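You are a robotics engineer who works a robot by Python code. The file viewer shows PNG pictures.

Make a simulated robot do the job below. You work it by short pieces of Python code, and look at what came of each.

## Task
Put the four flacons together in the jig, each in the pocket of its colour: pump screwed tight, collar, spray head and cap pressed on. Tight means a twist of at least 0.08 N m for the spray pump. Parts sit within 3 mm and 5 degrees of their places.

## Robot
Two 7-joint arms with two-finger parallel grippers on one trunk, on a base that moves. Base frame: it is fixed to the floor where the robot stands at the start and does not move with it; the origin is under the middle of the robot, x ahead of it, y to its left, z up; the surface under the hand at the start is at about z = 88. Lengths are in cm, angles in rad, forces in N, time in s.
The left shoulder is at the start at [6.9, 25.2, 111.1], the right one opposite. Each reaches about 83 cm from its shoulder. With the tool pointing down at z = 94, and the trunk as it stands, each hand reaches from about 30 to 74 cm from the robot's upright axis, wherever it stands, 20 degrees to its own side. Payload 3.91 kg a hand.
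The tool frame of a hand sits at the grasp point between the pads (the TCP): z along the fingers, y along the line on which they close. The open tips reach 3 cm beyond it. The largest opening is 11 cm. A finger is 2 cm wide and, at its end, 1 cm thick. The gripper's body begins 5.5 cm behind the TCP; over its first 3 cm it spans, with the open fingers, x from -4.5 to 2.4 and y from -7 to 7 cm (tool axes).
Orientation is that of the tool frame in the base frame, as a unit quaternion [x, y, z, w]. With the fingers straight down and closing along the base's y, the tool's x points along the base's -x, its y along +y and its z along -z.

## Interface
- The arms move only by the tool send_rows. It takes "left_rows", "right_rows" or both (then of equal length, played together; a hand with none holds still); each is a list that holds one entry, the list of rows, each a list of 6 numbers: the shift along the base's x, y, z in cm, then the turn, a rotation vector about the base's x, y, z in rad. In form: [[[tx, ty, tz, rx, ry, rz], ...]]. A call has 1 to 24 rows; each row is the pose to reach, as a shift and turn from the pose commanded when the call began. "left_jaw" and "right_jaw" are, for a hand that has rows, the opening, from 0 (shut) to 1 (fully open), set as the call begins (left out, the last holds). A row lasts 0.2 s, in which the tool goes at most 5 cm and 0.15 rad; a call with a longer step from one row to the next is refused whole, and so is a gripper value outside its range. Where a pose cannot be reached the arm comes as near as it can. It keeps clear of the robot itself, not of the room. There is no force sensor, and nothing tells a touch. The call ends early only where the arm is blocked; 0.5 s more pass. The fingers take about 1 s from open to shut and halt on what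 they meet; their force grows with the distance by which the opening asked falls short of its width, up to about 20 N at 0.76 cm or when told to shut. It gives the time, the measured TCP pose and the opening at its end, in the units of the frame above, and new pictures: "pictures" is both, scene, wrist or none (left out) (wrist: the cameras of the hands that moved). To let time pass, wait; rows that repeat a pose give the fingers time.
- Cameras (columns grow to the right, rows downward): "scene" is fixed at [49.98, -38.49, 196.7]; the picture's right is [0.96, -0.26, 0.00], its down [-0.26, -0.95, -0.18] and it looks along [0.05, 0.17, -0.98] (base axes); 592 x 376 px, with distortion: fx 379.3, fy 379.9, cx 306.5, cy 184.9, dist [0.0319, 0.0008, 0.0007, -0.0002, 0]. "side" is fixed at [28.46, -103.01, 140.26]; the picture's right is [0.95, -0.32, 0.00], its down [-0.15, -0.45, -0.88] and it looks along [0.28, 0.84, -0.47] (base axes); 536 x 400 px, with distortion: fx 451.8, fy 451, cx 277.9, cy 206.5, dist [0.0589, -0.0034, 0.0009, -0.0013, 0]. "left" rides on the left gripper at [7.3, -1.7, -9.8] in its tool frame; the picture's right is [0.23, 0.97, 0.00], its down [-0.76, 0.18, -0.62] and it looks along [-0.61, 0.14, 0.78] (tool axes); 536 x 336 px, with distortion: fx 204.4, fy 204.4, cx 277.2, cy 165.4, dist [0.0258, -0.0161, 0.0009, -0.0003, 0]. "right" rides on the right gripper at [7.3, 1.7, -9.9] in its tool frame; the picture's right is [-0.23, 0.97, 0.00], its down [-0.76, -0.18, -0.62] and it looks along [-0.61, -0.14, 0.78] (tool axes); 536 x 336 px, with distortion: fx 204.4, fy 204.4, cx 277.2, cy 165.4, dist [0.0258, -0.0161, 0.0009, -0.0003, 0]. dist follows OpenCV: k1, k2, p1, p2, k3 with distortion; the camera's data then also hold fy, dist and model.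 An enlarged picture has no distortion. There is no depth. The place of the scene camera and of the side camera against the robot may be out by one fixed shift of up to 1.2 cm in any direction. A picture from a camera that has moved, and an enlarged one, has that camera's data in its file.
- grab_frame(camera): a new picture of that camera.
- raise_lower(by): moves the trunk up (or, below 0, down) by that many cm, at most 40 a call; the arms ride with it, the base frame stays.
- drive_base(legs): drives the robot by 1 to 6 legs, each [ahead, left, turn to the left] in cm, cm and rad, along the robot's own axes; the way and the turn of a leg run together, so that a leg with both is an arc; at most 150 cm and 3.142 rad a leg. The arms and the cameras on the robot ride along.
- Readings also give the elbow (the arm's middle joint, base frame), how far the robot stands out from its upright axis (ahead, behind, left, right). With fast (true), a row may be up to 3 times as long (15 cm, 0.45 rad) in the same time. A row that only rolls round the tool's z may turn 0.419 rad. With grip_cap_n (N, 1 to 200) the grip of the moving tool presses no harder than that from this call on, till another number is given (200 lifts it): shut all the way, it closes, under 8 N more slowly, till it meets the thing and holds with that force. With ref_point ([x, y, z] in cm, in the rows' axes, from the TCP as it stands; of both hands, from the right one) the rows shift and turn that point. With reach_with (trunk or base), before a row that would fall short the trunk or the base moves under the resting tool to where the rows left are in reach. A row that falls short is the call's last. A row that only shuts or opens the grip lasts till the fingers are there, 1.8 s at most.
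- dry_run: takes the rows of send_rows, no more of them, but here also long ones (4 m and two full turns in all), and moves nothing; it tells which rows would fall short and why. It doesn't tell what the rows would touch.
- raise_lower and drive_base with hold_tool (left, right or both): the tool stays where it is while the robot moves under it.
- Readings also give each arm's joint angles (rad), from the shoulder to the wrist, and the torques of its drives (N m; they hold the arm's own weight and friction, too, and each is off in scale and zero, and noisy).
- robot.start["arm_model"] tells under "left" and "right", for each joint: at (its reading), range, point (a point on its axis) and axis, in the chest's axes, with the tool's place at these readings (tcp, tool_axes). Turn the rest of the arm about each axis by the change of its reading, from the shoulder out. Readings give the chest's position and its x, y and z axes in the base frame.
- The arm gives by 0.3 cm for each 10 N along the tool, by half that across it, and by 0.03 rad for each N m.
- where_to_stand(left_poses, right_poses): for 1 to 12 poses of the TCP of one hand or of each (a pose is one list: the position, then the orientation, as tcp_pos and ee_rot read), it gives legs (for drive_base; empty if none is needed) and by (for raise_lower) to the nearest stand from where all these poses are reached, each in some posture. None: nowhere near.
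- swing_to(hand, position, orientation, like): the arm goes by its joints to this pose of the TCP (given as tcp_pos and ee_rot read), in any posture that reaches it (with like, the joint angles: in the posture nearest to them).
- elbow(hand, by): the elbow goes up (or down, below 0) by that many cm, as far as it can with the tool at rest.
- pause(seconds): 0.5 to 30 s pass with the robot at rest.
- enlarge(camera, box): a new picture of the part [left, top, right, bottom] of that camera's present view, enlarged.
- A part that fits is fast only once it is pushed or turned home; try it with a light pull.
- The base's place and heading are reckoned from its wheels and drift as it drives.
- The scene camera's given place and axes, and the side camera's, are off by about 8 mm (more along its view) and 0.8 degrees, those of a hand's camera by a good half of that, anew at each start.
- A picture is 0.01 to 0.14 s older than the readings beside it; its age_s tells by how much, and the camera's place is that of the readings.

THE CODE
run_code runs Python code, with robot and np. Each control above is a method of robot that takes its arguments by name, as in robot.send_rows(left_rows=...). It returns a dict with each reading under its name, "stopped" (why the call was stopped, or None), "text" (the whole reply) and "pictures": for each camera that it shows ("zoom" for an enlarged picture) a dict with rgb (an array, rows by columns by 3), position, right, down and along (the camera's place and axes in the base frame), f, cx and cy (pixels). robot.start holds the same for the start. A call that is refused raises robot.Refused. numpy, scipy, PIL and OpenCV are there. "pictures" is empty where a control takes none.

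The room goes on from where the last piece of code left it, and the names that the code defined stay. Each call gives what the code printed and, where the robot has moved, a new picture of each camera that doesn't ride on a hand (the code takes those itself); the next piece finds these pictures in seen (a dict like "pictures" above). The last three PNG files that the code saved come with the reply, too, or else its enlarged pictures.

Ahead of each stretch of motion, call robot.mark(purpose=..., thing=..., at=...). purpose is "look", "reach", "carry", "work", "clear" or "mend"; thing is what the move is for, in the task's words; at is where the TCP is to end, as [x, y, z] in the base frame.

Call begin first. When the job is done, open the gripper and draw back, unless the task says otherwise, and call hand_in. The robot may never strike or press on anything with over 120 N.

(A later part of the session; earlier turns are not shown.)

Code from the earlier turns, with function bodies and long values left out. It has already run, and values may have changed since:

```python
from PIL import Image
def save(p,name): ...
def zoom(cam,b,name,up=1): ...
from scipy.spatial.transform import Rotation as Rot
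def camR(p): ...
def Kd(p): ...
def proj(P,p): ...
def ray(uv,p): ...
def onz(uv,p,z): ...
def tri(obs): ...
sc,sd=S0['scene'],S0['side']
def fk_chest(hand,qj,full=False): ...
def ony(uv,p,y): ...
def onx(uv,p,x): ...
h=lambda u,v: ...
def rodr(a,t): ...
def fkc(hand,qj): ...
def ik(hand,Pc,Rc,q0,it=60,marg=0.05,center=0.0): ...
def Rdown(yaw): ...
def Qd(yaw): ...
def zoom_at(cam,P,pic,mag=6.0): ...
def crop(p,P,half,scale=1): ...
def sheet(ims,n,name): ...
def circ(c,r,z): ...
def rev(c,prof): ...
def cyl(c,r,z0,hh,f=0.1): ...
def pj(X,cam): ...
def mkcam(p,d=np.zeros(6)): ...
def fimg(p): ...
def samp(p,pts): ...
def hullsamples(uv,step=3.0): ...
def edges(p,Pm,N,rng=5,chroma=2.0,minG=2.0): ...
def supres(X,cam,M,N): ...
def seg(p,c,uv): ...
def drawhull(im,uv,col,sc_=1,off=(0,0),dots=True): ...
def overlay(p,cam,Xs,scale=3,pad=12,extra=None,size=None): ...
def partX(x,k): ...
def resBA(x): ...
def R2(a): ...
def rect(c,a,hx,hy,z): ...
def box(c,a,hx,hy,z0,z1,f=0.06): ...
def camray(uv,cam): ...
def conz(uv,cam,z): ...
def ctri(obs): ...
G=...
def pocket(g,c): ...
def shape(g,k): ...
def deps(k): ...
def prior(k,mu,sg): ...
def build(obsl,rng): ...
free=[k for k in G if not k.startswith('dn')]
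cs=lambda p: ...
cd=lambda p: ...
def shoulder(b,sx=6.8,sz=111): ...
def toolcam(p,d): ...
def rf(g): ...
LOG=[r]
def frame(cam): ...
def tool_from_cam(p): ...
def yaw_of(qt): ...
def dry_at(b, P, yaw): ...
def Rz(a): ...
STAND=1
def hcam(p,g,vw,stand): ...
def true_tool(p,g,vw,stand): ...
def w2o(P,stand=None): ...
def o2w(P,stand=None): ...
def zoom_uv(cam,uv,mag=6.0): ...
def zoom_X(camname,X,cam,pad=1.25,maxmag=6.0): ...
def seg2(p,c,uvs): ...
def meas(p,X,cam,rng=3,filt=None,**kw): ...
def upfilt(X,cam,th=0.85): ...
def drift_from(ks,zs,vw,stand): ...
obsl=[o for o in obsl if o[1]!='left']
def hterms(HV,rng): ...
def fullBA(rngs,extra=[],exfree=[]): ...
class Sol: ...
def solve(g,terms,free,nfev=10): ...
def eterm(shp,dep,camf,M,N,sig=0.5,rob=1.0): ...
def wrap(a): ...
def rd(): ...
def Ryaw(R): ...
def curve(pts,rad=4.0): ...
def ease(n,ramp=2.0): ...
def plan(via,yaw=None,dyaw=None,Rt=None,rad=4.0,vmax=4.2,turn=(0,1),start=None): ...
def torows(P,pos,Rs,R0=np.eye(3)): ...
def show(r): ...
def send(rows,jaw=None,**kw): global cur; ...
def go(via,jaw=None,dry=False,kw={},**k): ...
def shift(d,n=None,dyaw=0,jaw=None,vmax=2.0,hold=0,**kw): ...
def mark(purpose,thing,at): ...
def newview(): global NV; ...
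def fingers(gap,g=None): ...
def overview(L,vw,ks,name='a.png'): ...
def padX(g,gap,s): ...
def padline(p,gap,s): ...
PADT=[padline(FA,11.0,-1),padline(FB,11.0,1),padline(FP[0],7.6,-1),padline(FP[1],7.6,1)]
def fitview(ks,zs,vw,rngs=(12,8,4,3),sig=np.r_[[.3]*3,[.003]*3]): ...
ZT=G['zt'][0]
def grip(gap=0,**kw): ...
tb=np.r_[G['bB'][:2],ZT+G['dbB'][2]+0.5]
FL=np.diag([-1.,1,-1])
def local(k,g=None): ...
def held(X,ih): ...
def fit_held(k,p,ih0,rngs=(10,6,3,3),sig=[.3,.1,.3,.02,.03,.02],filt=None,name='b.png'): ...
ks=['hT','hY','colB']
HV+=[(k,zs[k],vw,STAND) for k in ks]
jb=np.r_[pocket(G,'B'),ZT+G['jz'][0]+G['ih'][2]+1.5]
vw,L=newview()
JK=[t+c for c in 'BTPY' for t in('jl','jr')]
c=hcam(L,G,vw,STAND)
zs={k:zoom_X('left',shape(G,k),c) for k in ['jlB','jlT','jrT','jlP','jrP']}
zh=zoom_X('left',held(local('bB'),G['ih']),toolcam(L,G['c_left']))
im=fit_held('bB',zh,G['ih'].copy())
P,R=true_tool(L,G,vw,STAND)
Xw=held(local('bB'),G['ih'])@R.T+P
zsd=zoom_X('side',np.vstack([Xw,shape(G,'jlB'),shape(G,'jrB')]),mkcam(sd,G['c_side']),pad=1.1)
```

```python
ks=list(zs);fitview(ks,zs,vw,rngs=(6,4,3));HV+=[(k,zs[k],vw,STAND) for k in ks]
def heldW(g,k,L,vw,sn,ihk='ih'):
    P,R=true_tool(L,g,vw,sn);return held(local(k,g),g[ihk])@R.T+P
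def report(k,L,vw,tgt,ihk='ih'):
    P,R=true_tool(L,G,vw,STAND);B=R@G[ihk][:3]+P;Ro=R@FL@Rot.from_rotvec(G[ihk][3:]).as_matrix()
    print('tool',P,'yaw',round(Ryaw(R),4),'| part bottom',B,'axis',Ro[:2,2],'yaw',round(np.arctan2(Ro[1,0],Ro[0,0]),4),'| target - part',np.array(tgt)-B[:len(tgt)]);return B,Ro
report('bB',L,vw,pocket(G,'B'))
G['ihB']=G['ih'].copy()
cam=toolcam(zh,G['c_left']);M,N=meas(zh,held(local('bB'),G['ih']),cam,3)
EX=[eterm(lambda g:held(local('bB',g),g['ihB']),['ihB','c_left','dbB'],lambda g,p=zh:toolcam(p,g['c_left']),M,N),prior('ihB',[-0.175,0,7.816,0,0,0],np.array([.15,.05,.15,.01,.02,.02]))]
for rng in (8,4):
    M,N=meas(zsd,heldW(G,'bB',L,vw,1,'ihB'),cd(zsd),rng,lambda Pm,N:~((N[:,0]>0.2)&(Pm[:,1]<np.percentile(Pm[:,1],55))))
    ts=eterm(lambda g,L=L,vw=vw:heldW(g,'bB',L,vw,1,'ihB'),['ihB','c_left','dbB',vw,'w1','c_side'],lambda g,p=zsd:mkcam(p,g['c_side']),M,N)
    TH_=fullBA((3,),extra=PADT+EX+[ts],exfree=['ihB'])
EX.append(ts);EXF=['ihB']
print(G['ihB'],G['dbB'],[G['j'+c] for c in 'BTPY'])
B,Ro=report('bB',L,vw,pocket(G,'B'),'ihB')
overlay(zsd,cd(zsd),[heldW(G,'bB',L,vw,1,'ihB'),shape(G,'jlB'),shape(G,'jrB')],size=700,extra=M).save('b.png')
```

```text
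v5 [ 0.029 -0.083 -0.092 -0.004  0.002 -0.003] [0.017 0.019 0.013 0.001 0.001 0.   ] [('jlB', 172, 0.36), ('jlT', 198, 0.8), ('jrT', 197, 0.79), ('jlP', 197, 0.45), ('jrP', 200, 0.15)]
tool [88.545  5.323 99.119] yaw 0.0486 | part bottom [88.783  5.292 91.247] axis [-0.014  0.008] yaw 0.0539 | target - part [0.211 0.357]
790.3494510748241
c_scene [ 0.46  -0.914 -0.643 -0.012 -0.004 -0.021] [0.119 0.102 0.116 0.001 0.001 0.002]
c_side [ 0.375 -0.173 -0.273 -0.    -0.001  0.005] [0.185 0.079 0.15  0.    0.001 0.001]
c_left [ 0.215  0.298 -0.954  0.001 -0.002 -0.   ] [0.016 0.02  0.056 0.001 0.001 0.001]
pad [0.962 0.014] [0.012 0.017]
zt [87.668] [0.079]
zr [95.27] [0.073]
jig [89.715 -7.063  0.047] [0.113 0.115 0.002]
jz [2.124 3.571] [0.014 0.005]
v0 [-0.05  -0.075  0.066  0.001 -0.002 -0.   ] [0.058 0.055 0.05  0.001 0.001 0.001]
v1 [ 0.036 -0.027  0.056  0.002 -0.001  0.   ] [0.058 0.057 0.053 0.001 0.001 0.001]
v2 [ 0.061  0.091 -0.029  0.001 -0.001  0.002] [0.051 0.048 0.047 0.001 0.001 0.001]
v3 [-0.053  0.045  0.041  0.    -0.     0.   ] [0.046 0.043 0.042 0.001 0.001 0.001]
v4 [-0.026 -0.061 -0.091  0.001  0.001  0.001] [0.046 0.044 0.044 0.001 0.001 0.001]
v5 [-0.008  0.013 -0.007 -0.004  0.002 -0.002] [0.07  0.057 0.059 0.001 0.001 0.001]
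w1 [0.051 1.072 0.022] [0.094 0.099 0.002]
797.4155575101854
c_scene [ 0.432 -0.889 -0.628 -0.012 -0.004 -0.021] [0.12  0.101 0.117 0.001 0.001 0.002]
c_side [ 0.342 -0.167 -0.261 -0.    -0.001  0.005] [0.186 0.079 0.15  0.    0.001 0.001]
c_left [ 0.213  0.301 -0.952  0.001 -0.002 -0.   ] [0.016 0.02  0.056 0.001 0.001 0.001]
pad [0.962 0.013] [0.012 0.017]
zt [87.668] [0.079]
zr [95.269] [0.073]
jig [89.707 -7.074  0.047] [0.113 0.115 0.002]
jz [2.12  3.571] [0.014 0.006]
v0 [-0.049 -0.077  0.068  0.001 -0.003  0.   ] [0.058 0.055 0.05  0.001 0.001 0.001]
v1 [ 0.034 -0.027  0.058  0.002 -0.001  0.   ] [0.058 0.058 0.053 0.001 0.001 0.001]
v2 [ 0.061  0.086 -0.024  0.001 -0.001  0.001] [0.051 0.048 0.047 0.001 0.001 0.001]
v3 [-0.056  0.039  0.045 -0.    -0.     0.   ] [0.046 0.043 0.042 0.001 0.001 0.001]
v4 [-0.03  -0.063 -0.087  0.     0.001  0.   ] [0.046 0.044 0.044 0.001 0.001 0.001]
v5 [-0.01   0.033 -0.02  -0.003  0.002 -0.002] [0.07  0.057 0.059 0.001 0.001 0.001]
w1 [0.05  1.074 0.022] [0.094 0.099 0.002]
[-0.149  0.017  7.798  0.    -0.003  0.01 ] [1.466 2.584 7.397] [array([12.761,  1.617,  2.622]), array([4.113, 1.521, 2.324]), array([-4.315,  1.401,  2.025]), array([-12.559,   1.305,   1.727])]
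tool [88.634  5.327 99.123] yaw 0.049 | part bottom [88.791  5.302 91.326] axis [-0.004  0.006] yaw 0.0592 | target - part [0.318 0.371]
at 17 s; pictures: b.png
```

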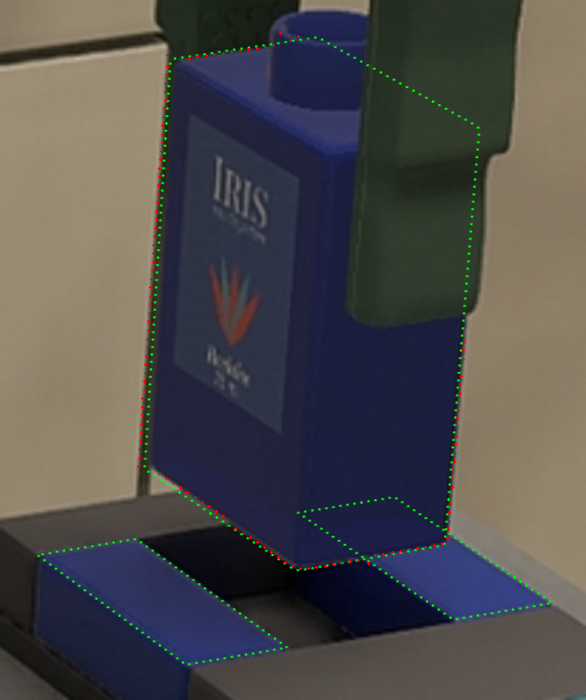

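```python
def move_part(P,B,Bt,Rc=np.eye(3),n=None,vmax=1.5,jaw=None,lead=1.0,hold=0,**kw):
    # bring the held part's point B to Bt, turning by Rc about it; the sideways part is done within the first 'lead' share of the way
    d=np.array(Bt)-B;rv=Rot.from_matrix(Rc).as_rotvec()
    if n is None: n=int(np.ceil(np.linalg.norm(d)/vmax))+1
    e=np.r_[ease(n,1.5),np.ones(hold)];pos=[];Rs=[]
    for a in e:
        s=min(1,a/lead);Rr=Rot.from_rotvec(rv*s).as_matrix();pos.append(B+d*[s,s,a]+Rr@(P-B));Rs.append(Rr)
    return send(torows(P,pos,Rs),jaw,**kw)
def level(Ro,yaw=None):
    if yaw is None: yaw=np.arctan2(Ro[1,0],Ro[0,0])
    return Rz(yaw)@Ro.T
P,R=true_tool(L,G,vw,STAND);ZT=G['zt'][0];ZJ=ZT+G['jz'][0]
move_part(P,B,np.r_[pocket(G,'B')-[0.02,0],ZJ+0.3],level(Ro,G['jig'][2]+0.004))
def bottle_check(k,ks,ih0):
    vw,L=newview();c=hcam(L,G,vw,STAND);zs={j:zoom_X('left',shape(G,j),c) for j in ks};fitview(ks,zs,vw,rngs=(10,6,4,3))
    G['ih']=np.array(ih0,float)
    zh=zoom_X('left',held(local(k),G['ih']),toolcam(L,G['c_left']));Xw=heldW(G,k,L,vw,STAND)
    zsd=zoom_X('side',np.vstack([Xw,shape(G,'jl'+k[-1]),shape(G,'jr'+k[-1])]),mkcam(sd,G['c_side']),pad=1.1)
    for rng in (8,5,3):
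        cam=toolcam(zh,G['c_left']);M,N=meas(zh,held(local(k),G['ih']),cam,rng);t1=eterm(lambda g:held(local(k),g['ih']),['ih'],lambda g:cam,M,N)
        M2,N2=meas(zsd,heldW(G,k,L,vw,STAND),cd(zsd),min(rng,5),lambda Pm,N:(Pm[:,1]>np.percentile(Pm[:,1],55))|(N[:,0]<-.8))
        t2=eterm(lambda g:heldW(g,k,L,vw,STAND),['ih',vw],lambda g:cd(zsd),M2,N2)
        T=hterms([(j,zs[j],vw,STAND) for j in ks],3)
        s,sv=solve(G,T+[t1,t2,prior('ih',ih0,np.array([.2,.05,.2,.01,.02,.02])),prior(vw,np.zeros(6),np.r_[[.3]*3,[.003]*3])],['ih',vw],6)
    print('ih',G['ih'],sv['ih'],'view',G[vw]);B,Ro=report(k,L,vw,pocket(G,k[-1]))
    JJ=[shape(G,'jl'+k[-1]),shape(G,'jr'+k[-1])]
    sheet([overlay(zh,cam,[held(local(k),G['ih'])],size=600,pad=60,extra=M),overlay(zsd,cd(zsd),[heldW(G,k,L,vw,STAND)]+JJ,size=600,extra=M2)],2,'b.png')
    return true_tool(L,G,vw,STAND)[0],B,Ro
P,B,Ro=bottle_check('bB',['jlB','jlT','jrT','jlP','jrP'],G['ihB'])
```

```text
t 17.6 tcp(w) [89.308  5.64  98.02 ] yaw 0.036 zax [-0.006  0.006] gap 5.16 stopped None 
  q [1.752, 1.934, -1.799, 1.124, 1.695, -1.349, 0.405] tau [-0.43, 0.48, 8.85, -0.12, 0.05, 0.07, -0.02] elbow [60.83, 12.37, 123.61] chest z 124.49
v6 [-0.287 -0.137 -0.124 -0.01   0.014  0.   ] [0.014 0.019 0.012 0.001 0.001 0.   ] [('jlB', 148, 1.13), ('jlT', 190, 0.33), ('jrT', 197, 0.35), ('jlP', 195, 0.4), ('jrP', 197, 0.3)]
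ih [-0.148 -0.018  7.794 -0.003  0.     0.001] [0.015 0.017 0.015 0.002 0.003 0.003] view [-0.297 -0.149 -0.13  -0.01   0.014  0.001]
tool [89.172  5.467 98.14 ] yaw 0.0438 | part bottom [89.336  5.59  90.347] axis [-0.002 -0.014] yaw 0.0447 | target - part [-0.226  0.083]
at 18 s; pictures: scene, side, b.png
```

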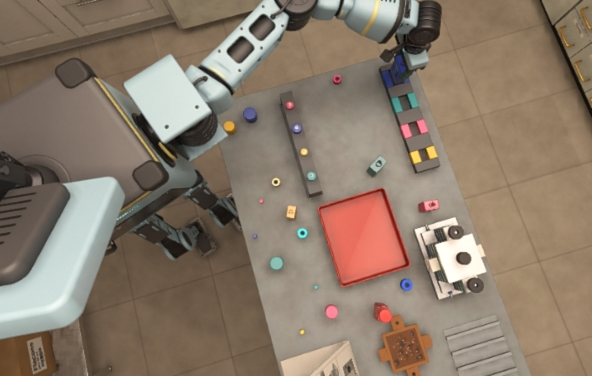

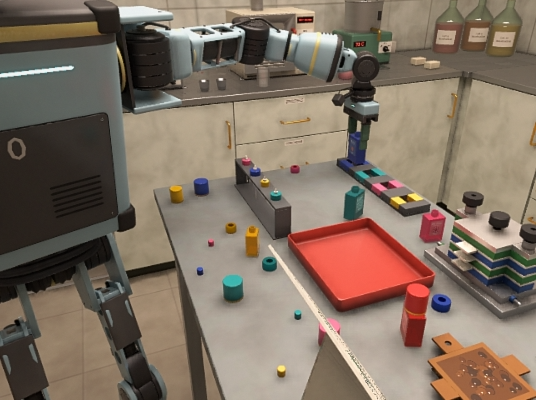

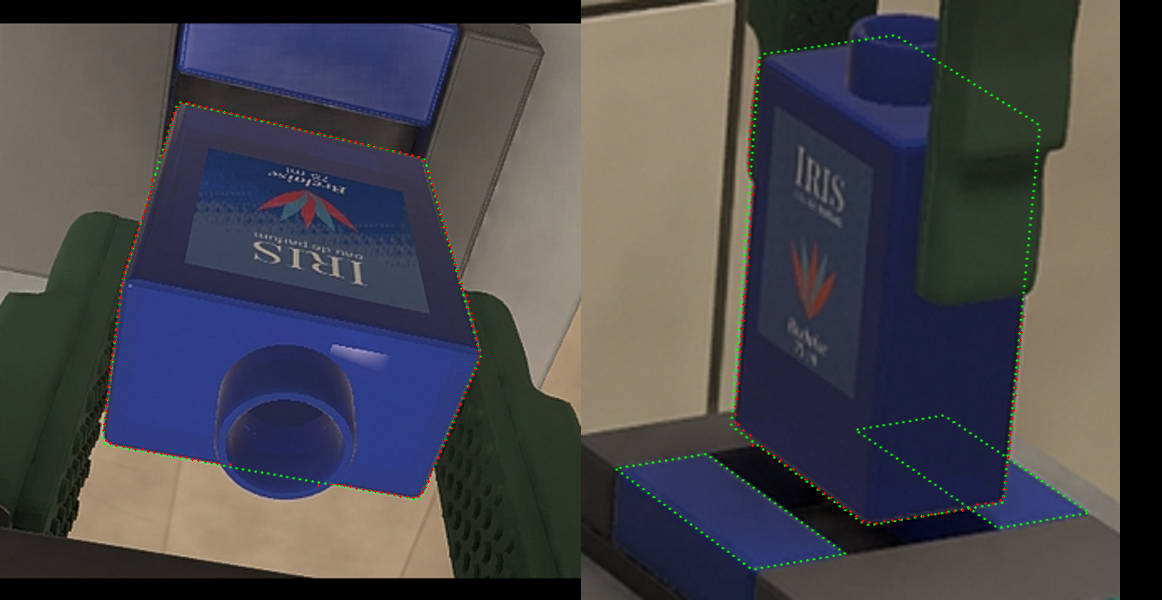

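```python
r=robot.grab_frame(camera='left');print(r['text'])
P,B,Ro=bottle_check('bB',['jlB','jlT','jrT','jlP','jrP'],G['ihB'])
```

```text
taken
v7 [-0.285 -0.136 -0.124 -0.01   0.014  0.   ] [0.014 0.019 0.012 0.001 0.001 0.   ] [('jlB', 150, 1.15), ('jlT', 187, 0.32), ('jrT', 196, 0.35), ('jlP', 195, 0.39), ('jrP', 197, 0.44)]
ih [-0.16  -0.011  7.791 -0.001 -0.001 -0.002] [0.009 0.009 0.013 0.002 0.002 0.003] view [-0.301 -0.148 -0.133 -0.01   0.014  0.001]
tool [89.171  5.465 98.143] yaw 0.0439 | part bottom [89.345  5.598 90.353] axis [-0.003 -0.016] yaw 0.0416 | target - part [-0.236  0.075]
at 18 s; pictures: b.png
```

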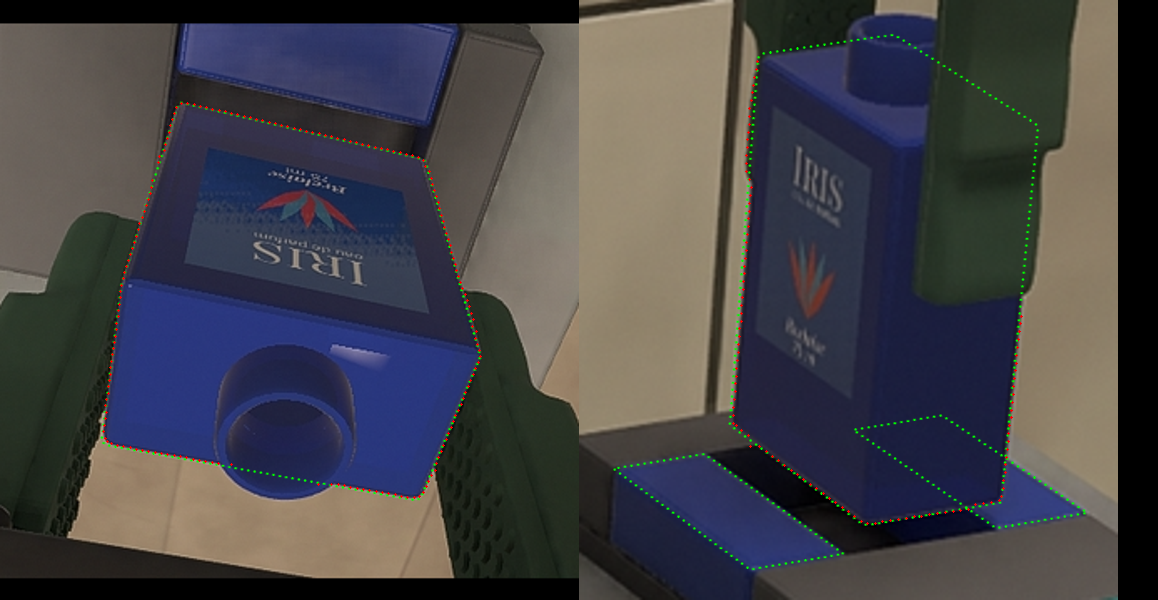

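```python
vw,L=newview();c=hcam(L,G,vw,STAND);ks=['jlB','jlT','jrT','jlP','jrP','jrY'];zs={j:zoom_X('left',shape(G,j),c) for j in ks}
im0=[overlay(zs[k],hcam(zs[k],G,vw,STAND),[shape(G,k)],size=380,pad=25) for k in ks[:4]]
fitview(ks[:5],zs,vw,rngs=(10,6,4,3))
sheet(im0+[overlay(zs[k],hcam(zs[k],G,vw,STAND),[shape(G,k)],size=380,pad=25) for k in ks],4,'c.png')
P_,R_=tool_from_cam(L);print('cam',o2w(P_),Ryaw(R_)+G['w1'][2],R_[:2,2]);print('read',rd()[0],Ryaw(rd()[1]),rd()[1][:2,2])
def fkw(r):
    C=np.array(r['chest axes']).T;P,R,_,_=fkc('left',r['left_joint angles']);return o2w(C@P+r['chest position']),Rz(G['w%d'%STAND][2])@C@R
for r_ in LOG[-5:]:
    P_,R_=fkw(r_);print('fk',P_,round(Ryaw(R_),4),R_[:2,2],r_['robot x, y, heading'],r_['chest position'],r_['chest axes'][2])
```

```text
v8 [-0.277 -0.139 -0.122 -0.01   0.013  0.   ] [0.014 0.019 0.012 0.001 0.001 0.   ] [('jlB', 152, 1.21), ('jlT', 189, 0.31), ('jrT', 196, 0.34), ('jlP', 195, 0.39), ('jrP', 198, 0.3)]
cam [89.226  5.595 98.051] 0.03557139118659603 [-0.005  0.004]
read [89.308  5.64  98.02 ] 0.03592931316174022 [-0.006  0.006]
fk [ 45.148 -50.663 100.951] -1.458 [-0.     0.002] [9.66, -13.54, -1.212] [9.55, -13.98, 124.57] [0.0722, -0.1944, 0.9783]
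fk [ 44.712 -50.465  95.401] -1.4669 [-0.001  0.001] [9.66, -13.54, -1.212] [9.55, -13.99, 124.57] [0.0723, -0.1946, 0.9782]
fk [ 44.708 -50.459  95.501] -1.4688 [0.001 0.   ] [9.66, -13.54, -1.212] [9.56, -13.99, 124.57] [0.0723, -0.1946, 0.9782]
fk [88.661  5.229 99.118] 0.0483 [-0.001 -0.006] [9.66, -13.54, -1.212] [9.63, -14.2, 124.49] [0.0745, -0.2001, 0.9769]
fk [89.301  5.638 98.097] 0.0374 [-0.006  0.004] [9.66, -13.54, -1.212] [9.63, -14.2, 124.49] [0.0744, -0.2001, 0.9769]
at 18 s; pictures: c.png
```

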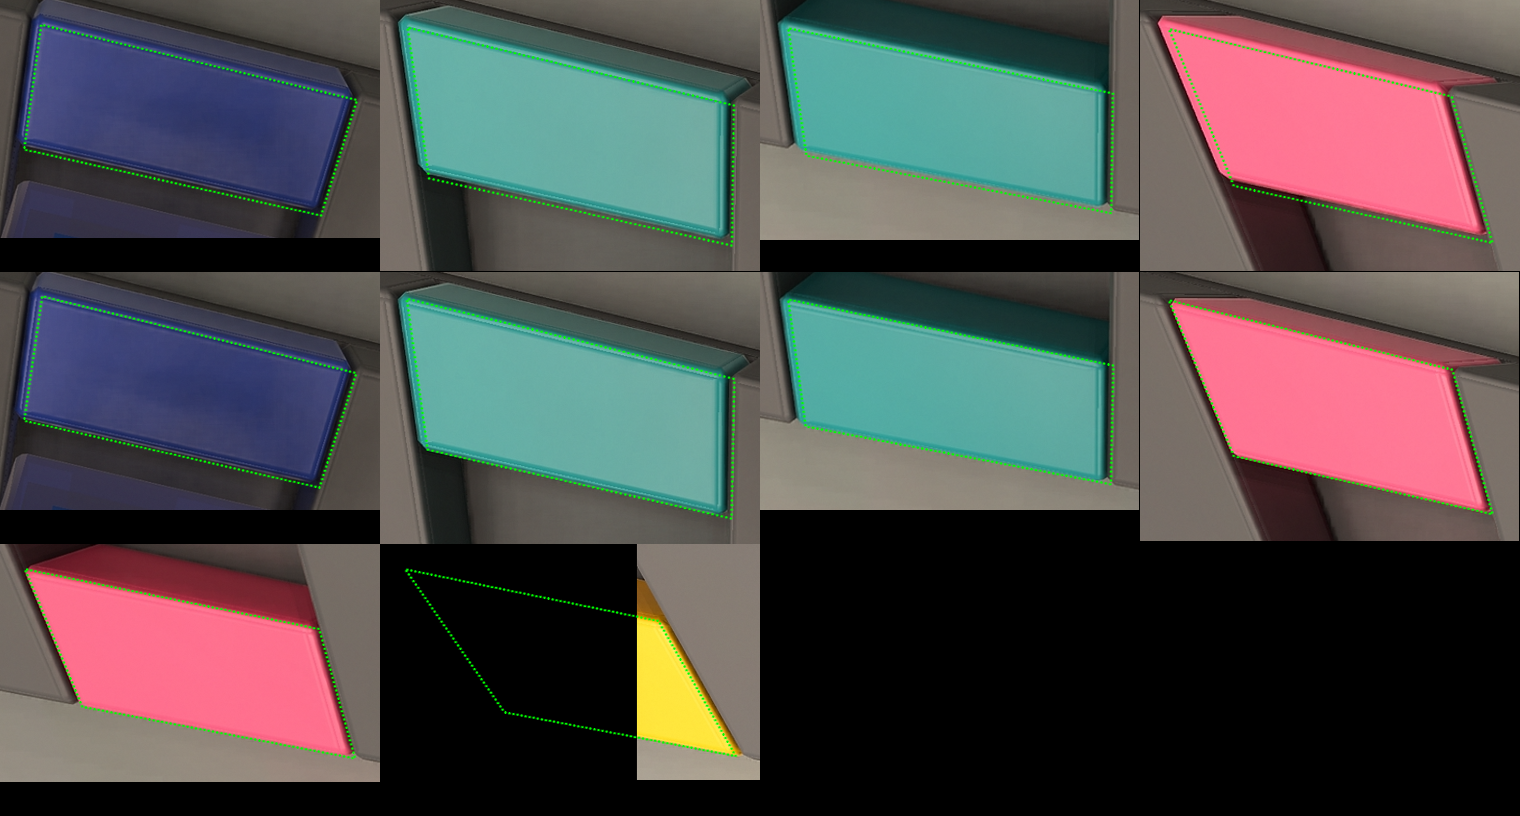

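```python
sheet([Image.fromarray(zs[k]['rgb']).resize((804,504),Image.BICUBIC) for k in ('jlB','jlT','jrT','jrP')],2,'a.png')
```

```text
at 18 s; pictures: a.png
```

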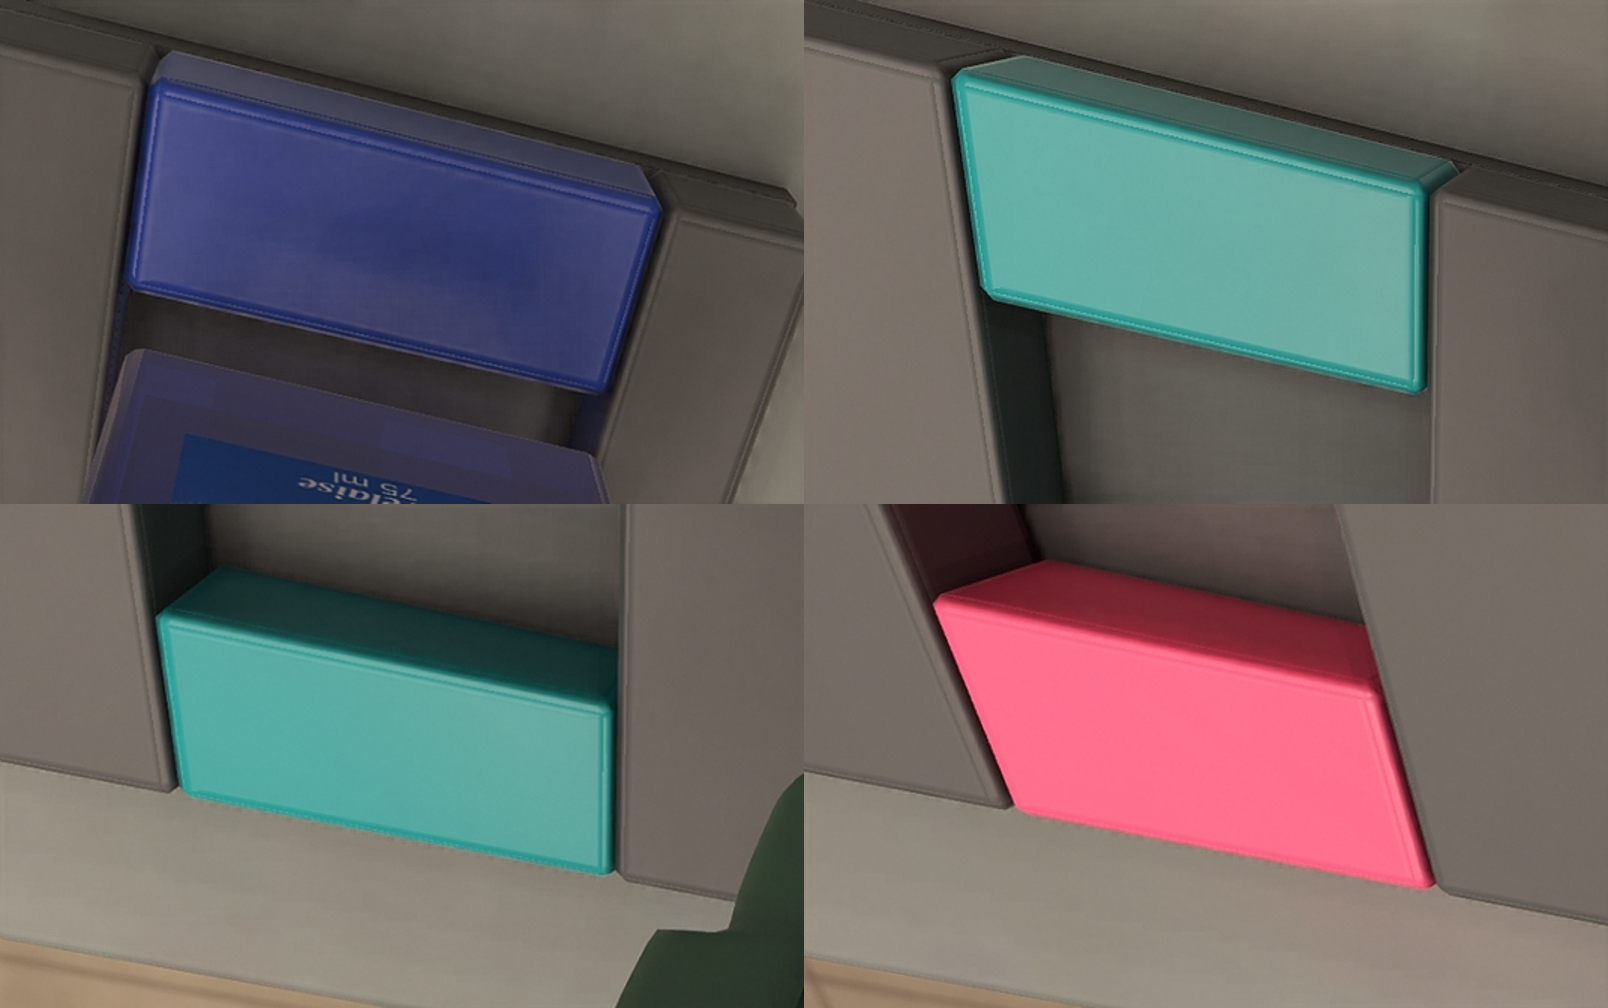

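```python
COLV={'Y':[230,165,20],'P':[240,80,120],'T':[30,160,150],'B':[45,55,165]}
def edges_col(p,Pm,N,c,rng=5,thr=0.05):
    u=np.array(COLV[c],float);u-=u.mean();u/=np.linalg.norm(u)
    s=np.arange(-rng-2,rng+2.01,0.25);T=np.c_[-N[:,1],N[:,0]]
    I=sum(samp(p,Pm[:,None]+N[:,None]*s[None,:,None]+T[:,None]*t) for t in (-1.2,0,1.2))/3
    ch=np.minimum((I@u)/(I.mean(-1)+25),0.45);gc=ch[:,:-8]-ch[:,8:];s2=s[4:-4]
    k=np.argmax(gc*np.exp(-0.5*(s2/(rng*1.5))**2),1);ii=np.arange(len(k));good=gc[ii,k]>thr
    M,ok=edges(p,Pm+N*(s2[k]-0.3)[:,None],N,2.0,chroma=3.0,minG=1.5)
    return M,ok&good
def rbox(c,a,hx,hy,z0,z1,f=0.1):
    L_=[rect(c,a,hx,hy-f,z0),rect(c,a,hx-f,hy,z0)]
    for t in (0,0.4,0.8,1.2,1.571):
        i=f*(1-np.cos(t));z=z1-f+f*np.sin(t);L_+=[rect(c,a,hx-i,hy-f,z),rect(c,a,hx-f,hy-i,z)]
    return np.vstack(L_)
G['jf']=np.array([0.5]);free=[k for k in free if k!='jf']+['jf']
_shape0=shape;_deps0=deps
def shape(g,k):
    if k[:2] in('jl','jr'):
        s_,a,b=g['j'+k[-1]];W=g['jz'][1];sg=-1 if k[1]=='l' else 1;zt=g['zt'][0]
        return rbox(g['jig'][:2]+R2(g['jig'][2])@[sg*(W+a)/2,s_],g['jig'][2],(W-a)/2,b,zt+g['jf'][0],zt+g['jz'][0])
    return _shape0(g,k)
def deps(k): return _deps0(k)+(['jf'] if k[0]=='j' else [])
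def jigmeas(p,k,cam,rng):
    # sample the block's own edges; keep those that lie on its outline and are not hidden by the grey walls
    s_,a,b=G['j'+k[-1]];W=G['jz'][1];sg=-1 if k[1]=='l' else 1;zt=G['zt'][0];zj=zt+G['jz'][0];zf=zt+G['jf'][0];Rj=Rz(G['jig'][2]);o=np.r_[G['jig'][:2],0]
    cl=Rj.T@(cam['o']-o);x0,x1=sorted([sg*a,sg*W]);y0,y1=s_-b,s_+b;X=shape(G,k);uv=pj(X,cam);PP=[];NN=[]
    def seg_(A,B_,t0=.08,t1=.92):
        A,B_=pj(np.array([A,B_])@Rj.T+o,cam);d=B_-A;Ln=np.linalg.norm(d);n=np.array([d[1],-d[0]])/Ln
        if n@((A+B_)/2-uv.mean(0))<0: n=-n
        t=np.linspace(t0,t1,int(np.clip(Ln/4,5,40)))[:,None];Q=A+t*d;Q=Q+n*((uv@n).max()-Q@n)[:,None];PP.append(Q);NN.append(np.tile(n,(len(Q),1)))
    dz=cl[2]-zj
    if cl[0]<x1: seg_([x1,y0,zj],[x1,y1,zj])
    if cl[0]>x0: seg_([x0,y0,zj],[x0,y1,zj])
    if cl[1]<y1: seg_([x0,y1,zj],[x1,y1,zj])
    if cl[1]>y0: seg_([x0,y0,zj],[x1,y0,zj])
    hid0=max(0,(y0-cl[1])/dz*(zj-zf))/(2*b);hid1=max(0,(cl[1]-y1)/dz*(zj-zf))/(2*b)
    for xx,vis,outer in ((x0,cl[0]<x0,sg<0),(x1,cl[0]>x1,sg>0)):
        if vis and outer: seg_([xx,y0,zf],[xx,y1,zf])
        elif vis and hid0+hid1<0.55 and abs(cl[0]-xx)/dz*(zj-zf)<1.7*a: seg_([xx,y0,zf],[xx,y1,zf],.1+hid0,.9-hid1)
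    Pm,N=np.vstack(PP),np.vstack(NN);M,ok=edges_col(p,Pm,N,k[-1],rng);return M[ok],N[ok]
def hterms(HV,rng):
    T=[]
    for k,p,vw,sn in HV:
        camf=lambda g,p=p,vw=vw,sn=sn:hcam(p,g,vw,sn);X=shape(G,k)
        M,N=jigmeas(p,k,camf(G),rng) if k[0]=='j' else meas(p,X,camf(G),rng,upfilt(X,camf(G)) if k[0]=='p' else None)
        T.append(eterm(lambda g,k=k:shape(g,k),deps(k)+['c_left',vw,'w%d'%sn],camf,M,N));T[-1][0].M=M
    return T
_build0=build
def build(obsl,rng):
    T,MM=_build0([o for o in obsl if o[0][0]!='j'],rng)
    for k,c,p in obsl:
        if k[0]=='j':
            camf=lambda g,p=p,c=c:mkcam(p,g['c_'+c]);M,N=jigmeas(p,k,camf(G),rng);T.append(eterm(lambda g,k=k:shape(g,k),deps(k)+['c_'+c],camf,M,N))
    return T,MM
G[vw]=np.zeros(6);ks=ks[:5];fitview(ks,zs,vw,rngs=(14,8,5));HV+=[(k,zs[k],vw,STAND) for k in ks]
TH_=fullBA((8,5,3),extra=PADT+EX,exfree=EXF);print(G['jf'],[G['j'+c] for c in 'BTPY'],G['ihB'])
print([(o[0],o[2],round(float(np.median(abs(t(G)/t.rob))),2)) for o,(t,_) in zip(HV,TH_) if o[0][0]=='j'])
sheet([overlay(o[1],hcam(o[1],G,o[2],o[3]),[shape(G,o[0])],size=380,pad=15,extra=t.M) for o,(t,_) in list(zip(HV,TH_))[-8:]],4,'c.png')
P,B,Ro=bottle_check('bB',['jlB','jlT','jrT','jlP','jrP'],G['ihB'])
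```

```text
v8 [-0.014 -0.183  0.199 -0.008  0.002 -0.   ] [0.029 0.028 0.022 0.001 0.001 0.001] [('jlB', 60, 0.08), ('jlT', 60, 0.37), ('jrT', 83, 0.95), ('jlP', 57, 0.33), ('jrP', 80, 1.22)]
739.8019168537678
c_scene [ 0.345 -1.016 -0.397 -0.012 -0.004 -0.02 ] [0.122 0.102 0.107 0.001 0.001 0.002]
c_side [ 0.176 -0.232 -0.002 -0.    -0.     0.006] [0.184 0.077 0.14  0.    0.001 0.001]
c_left [ 0.213  0.317 -0.945  0.002 -0.002  0.001] [0.016 0.02  0.056 0.001 0.001 0.001]
pad [0.961 0.013] [0.012 0.017]
zt [87.741] [0.076]
zr [95.321] [0.071]
jig [  95.079 -127.961    0.046] [ 2.074 44.674  0.002]
jz [2.167 3.595] [0.017 0.008]
v0 [-0.052 -0.088  0.077 -0.    -0.003 -0.   ] [0.058 0.054 0.05  0.001 0.001 0.001]
v1 [ 0.024 -0.048  0.092  0.001 -0.001 -0.   ] [0.058 0.057 0.052 0.001 0.001 0.001]
v2 [ 0.068  0.079  0.04  -0.    -0.001  0.001] [0.05  0.048 0.046 0.001 0.001 0.001]
v3 [-0.077  0.058  0.047 -0.001 -0.001 -0.   ] [0.045 0.043 0.04  0.001 0.001 0.001]
v4 [-0.051 -0.033 -0.096 -0.     0.001  0.   ] [0.045 0.043 0.042 0.001 0.001 0.001]
v5 [-0.019  0.072 -0.079  0.     0.002  0.001] [0.057 0.049 0.048 0.001 0.002 0.001]
v8 [0.076 0.024 0.014 0.    0.001 0.001] [0.057 0.051 0.05  0.002 0.002 0.001]
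w1 [-0.018  1.248  0.022] [0.091 0.095 0.002]
[0.743] [array([133.827,   1.573,   2.521]), array([125.211,   1.472,   2.238]), array([-211.432,    3.531,  470.529]), array([-47.606,   2.348,  21.99 ])] [-0.214  0.048  7.878  0.004 -0.006  0.024]
numpy/_core/fromnumeric.py:3860: RuntimeWarning: Mean of empty slice.
  return _methods._mean(a, axis=axis, dtype=dtype,
numpy/_core/_methods.py:144: RuntimeWarning: invalid value encountered in scalar divide
  ret = ret.dtype.type(ret / rcount)
[('jlB', 'v5', 0.09), ('jlT', 'v5', 0.23), ('jrT', 'v5', 0.06), ('jlP', 'v5', nan), ('jrP', 'v5', nan), ('jlB', 'v8', 0.17), ('jlT', 'v8', 0.26), ('jrT', 'v8', 0.19), ('jlP', 'v8', nan), ('jrP', 'v8', nan)]
v9 [ 0.104  0.021  0.015  0.    -0.    -0.   ] [0.036 0.032 0.018 0.002 0.002 0.001] [('jlB', 67, 0.15), ('jlT', 73, 0.24), ('jrT', 81, 0.36), ('jlP', 0, nan), ('jrP', 0, nan)]
ih [-0.165  0.04   7.804  0.003  0.019  0.033] [0.011 0.008 0.017 0.002 0.003 0.004] view [0.076 0.067 0.026 0.002 0.001 0.   ]
tool [89.172  5.874 98.053] yaw 0.0364 | part bottom [89.276  5.952 90.248] axis [ 0.027 -0.006] yaw 0.0699 | target - part [-0.369 -0.229]
at 18 s; pictures: c.png, b.png
```

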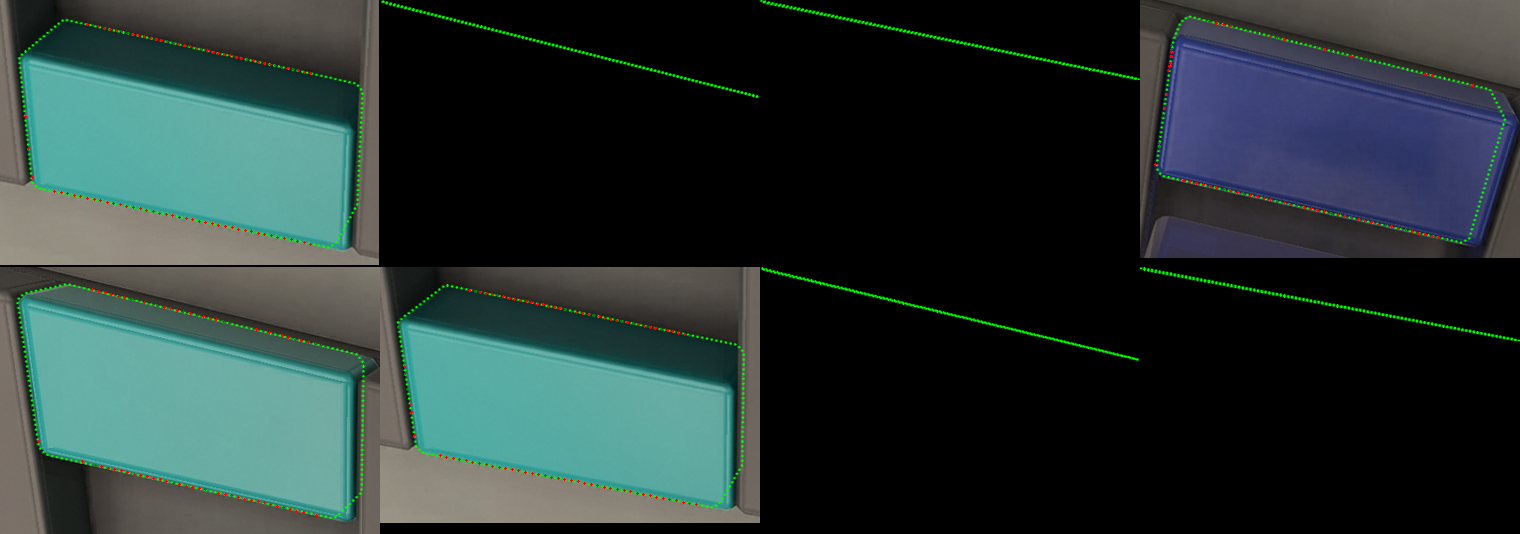

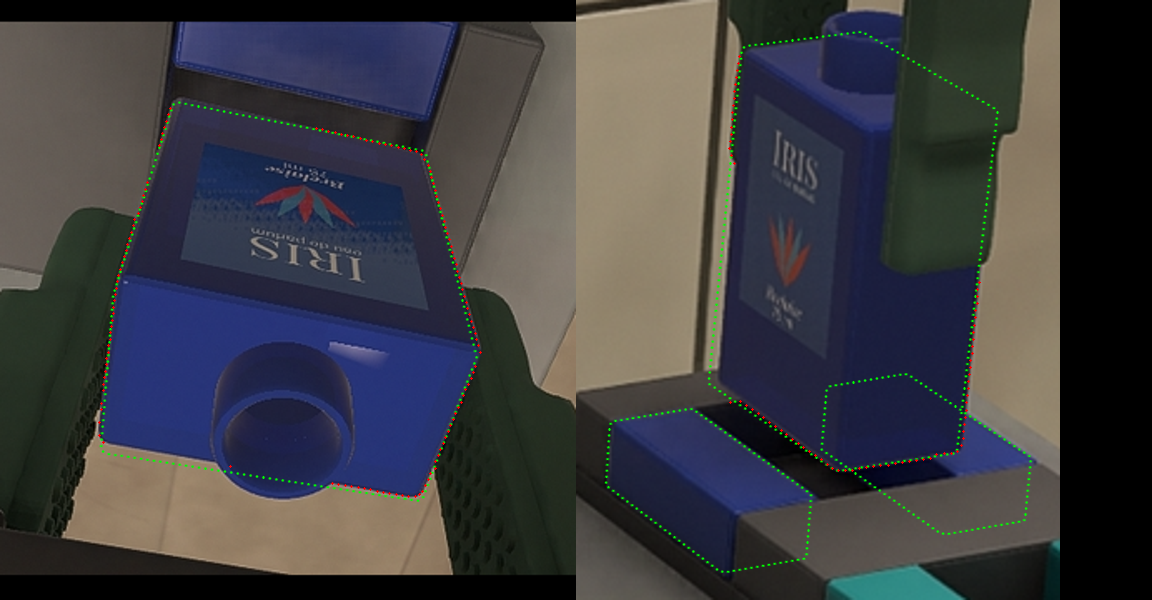

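```python
import copy
J0={'B':[12.761,1.6,2.62],'T':[4.113,1.5,2.32],'P':[-4.315,1.4,2.025],'Y':[-12.559,1.3,1.727]}
for c in J0: G['j'+c]=np.array(J0[c])
G['jig']=np.array([89.64,-7.0,0.0465]);G['jz']=np.array([2.13,3.59]);G['jf']=np.array([0.6]);G['ihB']=np.array([-0.16,0,7.8,0,0,0.])
JP=[prior('j'+c,J0[c],np.array([.05,.02,.012])) for c in J0]+[prior('jf',[0.6],.15)]
def edges_col(p,Pm,N,c,rng=5,thr=4):
    u=np.array(COLV[c],float);u-=u.mean();u/=np.linalg.norm(u)
    s=np.arange(-rng-2,rng+2.01,0.25);T=np.c_[-N[:,1],N[:,0]]
    I=sum(samp(p,Pm[:,None]+N[:,None]*s[None,:,None]+T[:,None]*t) for t in (-1.2,0,1.2))/3
    ch=np.sqrt(np.maximum(I@u,0)+6)*6;gc=ch[:,:-8]-ch[:,8:];s2=s[4:-4]
    k=np.argmax(gc*np.exp(-0.5*(s2/(rng*1.5))**2),1);ii=np.arange(len(k));good=gc[ii,k]>thr
    M,ok=edges(p,Pm+N*(s2[k])[:,None],N,2.5,chroma=4.0,minG=1.5)
    return M,ok&good
for v in ('v5','v8'): G[v]=np.zeros(6)
GS=copy.deepcopy(G)
TH_=fullBA((12,8,5,3),extra=PADT+EX+JP,exfree=EXF);print(G['jf'],[G['j'+c] for c in 'BTPY'],G['ihB'])
print([(o[0],o[2],round(float(np.median(abs(t(G)/t.rob))),2)) for o,(t,_) in zip(HV,TH_) if o[0][0]=='j'])
sheet([overlay(o[1],hcam(o[1],G,o[2],o[3]),[shape(G,o[0])],size=380,pad=15,extra=t.M) for o,(t,_) in list(zip(HV,TH_))[-10:]]+[overlay(p,mkcam(p,G['c_'+c]),[shape(G,k)],size=250,pad=8,extra=jigmeas(p,k,mkcam(p,G['c_'+c]),3)[0]) for k,c,p in obsl if k in('jlB','jrB','jlY')],4,'c.png')
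P,B,Ro=bottle_check('bB',['jlB','jlT','jrT','jlP','jrP'],G['ihB'])
```

```text
798.1084763389166
c_scene [ 0.433 -0.963 -0.552 -0.012 -0.004 -0.021] [0.116 0.098 0.094 0.001 0.001 0.002]
c_side [ 0.315 -0.19  -0.182 -0.    -0.001  0.005] [0.178 0.073 0.124 0.    0.001 0.001]
c_left [ 0.206  0.301 -0.947  0.001 -0.001  0.   ] [0.015 0.019 0.055 0.001 0.001 0.001]
pad [0.961 0.012] [0.012 0.017]
zt [87.683] [0.071]
zr [95.278] [0.067]
jig [89.64  -7.057  0.048] [0.099 0.11  0.002]
jz [2.162 3.613] [0.015 0.004]
v0 [-0.05  -0.074  0.074  0.001 -0.003 -0.   ] [0.058 0.054 0.049 0.001 0.001 0.001]
v1 [ 0.031 -0.04   0.062  0.001 -0.001  0.   ] [0.058 0.057 0.052 0.001 0.001 0.001]
v2 [ 0.063  0.072 -0.012  0.    -0.001  0.001] [0.049 0.047 0.044 0.001 0.001 0.001]
v3 [-0.062  0.041  0.042 -0.    -0.001  0.   ] [0.045 0.042 0.039 0.001 0.001 0.001]
v4 [-0.036 -0.058 -0.093  0.     0.001  0.   ] [0.045 0.043 0.041 0.001 0.001 0.001]
v5 [-0.044  0.009 -0.041 -0.003  0.002 -0.001] [0.052 0.045 0.045 0.001 0.001 0.001]
v8 [ 0.031  0.046  0.01   0.     0.002 -0.   ] [0.053 0.045 0.046 0.001 0.001 0.001]
w1 [0.054 1.121 0.022] [0.088 0.09  0.001]
[0.741] [array([12.756,  1.56 ,  2.634]), array([4.103, 1.477, 2.336]), array([-4.318,  1.367,  2.036]), array([-12.541,   1.273,   1.728])] [-0.142  0.012  7.782 -0.    -0.004  0.009]
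[('jlB', 'v5', 0.26), ('jlT', 'v5', 0.21), ('jrT', 'v5', 0.17), ('jlP', 'v5', 0.09), ('jrP', 'v5', 0.16), ('jlB', 'v8', 0.15), ('jlT', 'v8', 0.12), ('jrT', 'v8', 0.19), ('jlP', 'v8', 0.11), ('jrP', 'v8', 0.11)]
v10 [ 0.029  0.052  0.001  0.     0.003 -0.   ] [0.012 0.018 0.012 0.001 0.001 0.   ] [('jlB', 137, 0.18), ('jlT', 116, 0.15), ('jrT', 111, 0.26), ('jlP', 119, 0.17), ('jrP', 116, 0.14)]
ih [-0.146  0.02   7.776  0.006  0.023 -0.008] [0.014 0.017 0.014 0.003 0.003 0.003] view [ 0.03   0.063  0.009  0.001  0.003 -0.   ]
tool [89.257  5.717 98.075] yaw 0.0373 | part bottom [89.352  5.783 90.299] axis [ 0.03 -0.01] yaw 0.0296 | target - part [-0.318 -0.099]
at 18 s; pictures: c.png, b.png
```

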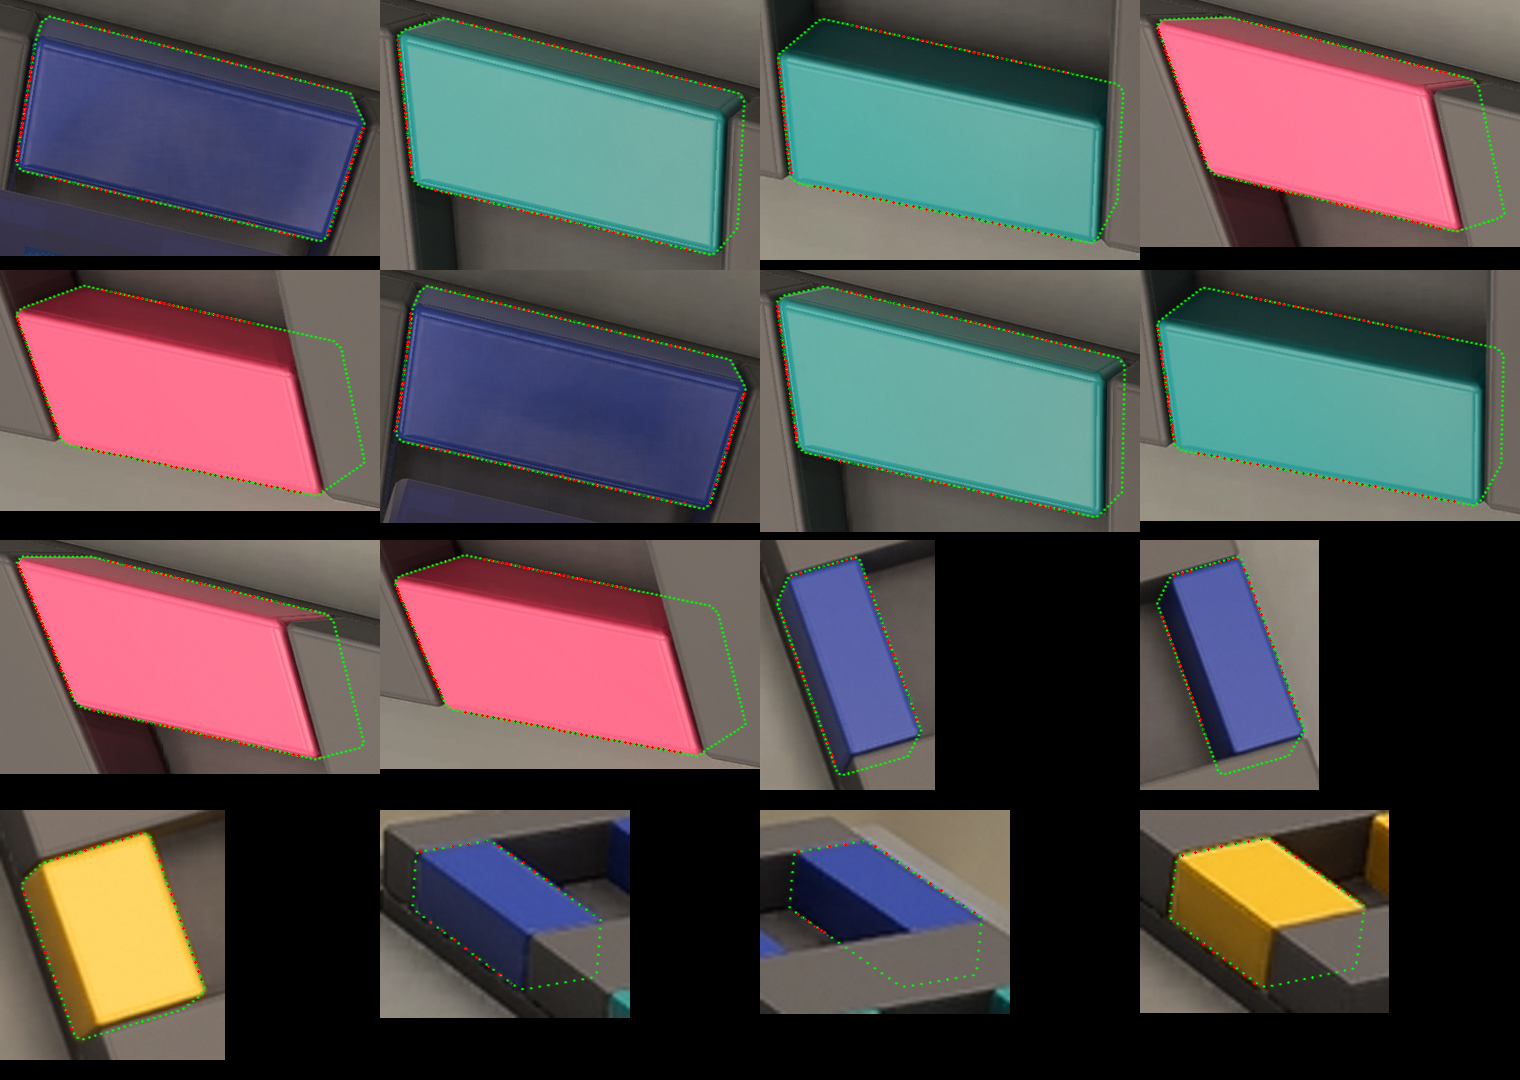

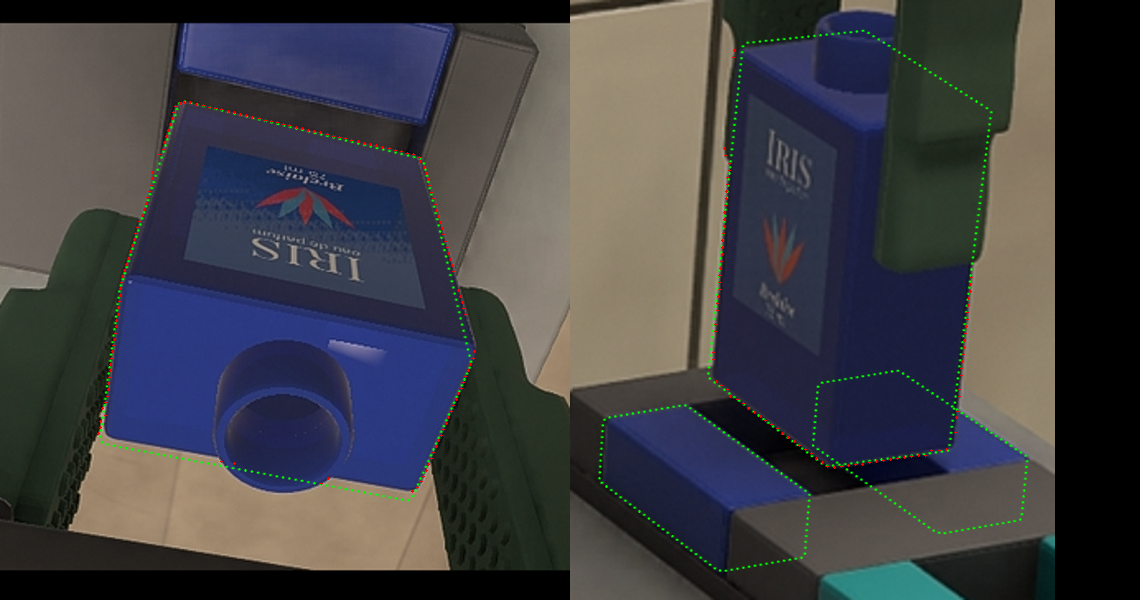

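```python
ROWS=[]
_send0=send
def send(rows,jaw=None,**kw):
    r=_send0(rows,jaw,**kw);ROWS.append((rows,r));return r
def jig_view(ks):
    vw,L=newview();c=hcam(L,G,vw,STAND);zs={j:zoom_X('left',shape(G,j),c) for j in ks};fitview(ks,zs,vw,rngs=(12,6,3),sig=np.r_[[.15]*3,[.002]*3]);return vw,L,zs
JB=['jlB','jlT','jrT','jlP','jrP'];ZT=G['zt'][0];ZJ=ZT+G['jz'][0]
vw,L,zs=jig_view(JB);B,Ro=report('bB',L,vw,pocket(G,'B'),'ihB');P=true_tool(L,G,vw,STAND)[0]
move_part(P,B,np.r_[pocket(G,'B'),ZJ+0.15],n=3,hold=1)
print(ROWS[-1][0][-1])
vw,L,zs=jig_view(JB);B,Ro=report('bB',L,vw,pocket(G,'B'),'ihB');P=true_tool(L,G,vw,STAND)[0]
```

```text
v11 [ 0.033  0.048  0.004  0.     0.002 -0.   ] [0.011 0.017 0.011 0.001 0.001 0.   ] [('jlB', 136, 0.17), ('jlT', 115, 0.12), ('jrT', 111, 0.25), ('jlP', 119, 0.18), ('jrP', 116, 0.14)]
tool [89.249  5.717 98.075] yaw 0.0374 | part bottom [89.345  5.775 90.293] axis [ 0.002 -0.005] yaw 0.0466 | target - part [-0.311 -0.091]
t 18.4 tcp(w) [88.951  5.681 97.88 ] yaw 0.038 zax [-0.006  0.004] gap 5.16 stopped None 
  q [1.751, 1.946, -1.803, 1.148, 1.693, -1.34, 0.417] tau [-0.52, 0.73, 9.45, 0.71, -0.02, 0.02, 0.06] elbow [60.53, 12.89, 123.69] chest z 124.49
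[-0.3133427454671542, -0.08445557749677811, -0.29792104788913315, 0.0, 0.0, 0.0]
v12 [ 0.04  -0.091 -0.053 -0.     0.002 -0.001] [0.011 0.016 0.011 0.001 0.001 0.   ] [('jlB', 132, 0.21), ('jlT', 116, 0.17), ('jrT', 110, 0.15), ('jlP', 118, 0.15), ('jrP', 116, 0.1)]
tool [88.851  5.806 97.833] yaw 0.0392 | part bottom [88.948  5.859 90.05 ] axis [ 0.002 -0.005] yaw 0.0484 | target - part [ 0.086 -0.175]
at 18 s; pictures: scene, side, 246_zoom.png, 247_zoom.png, 248_zoom.png
```

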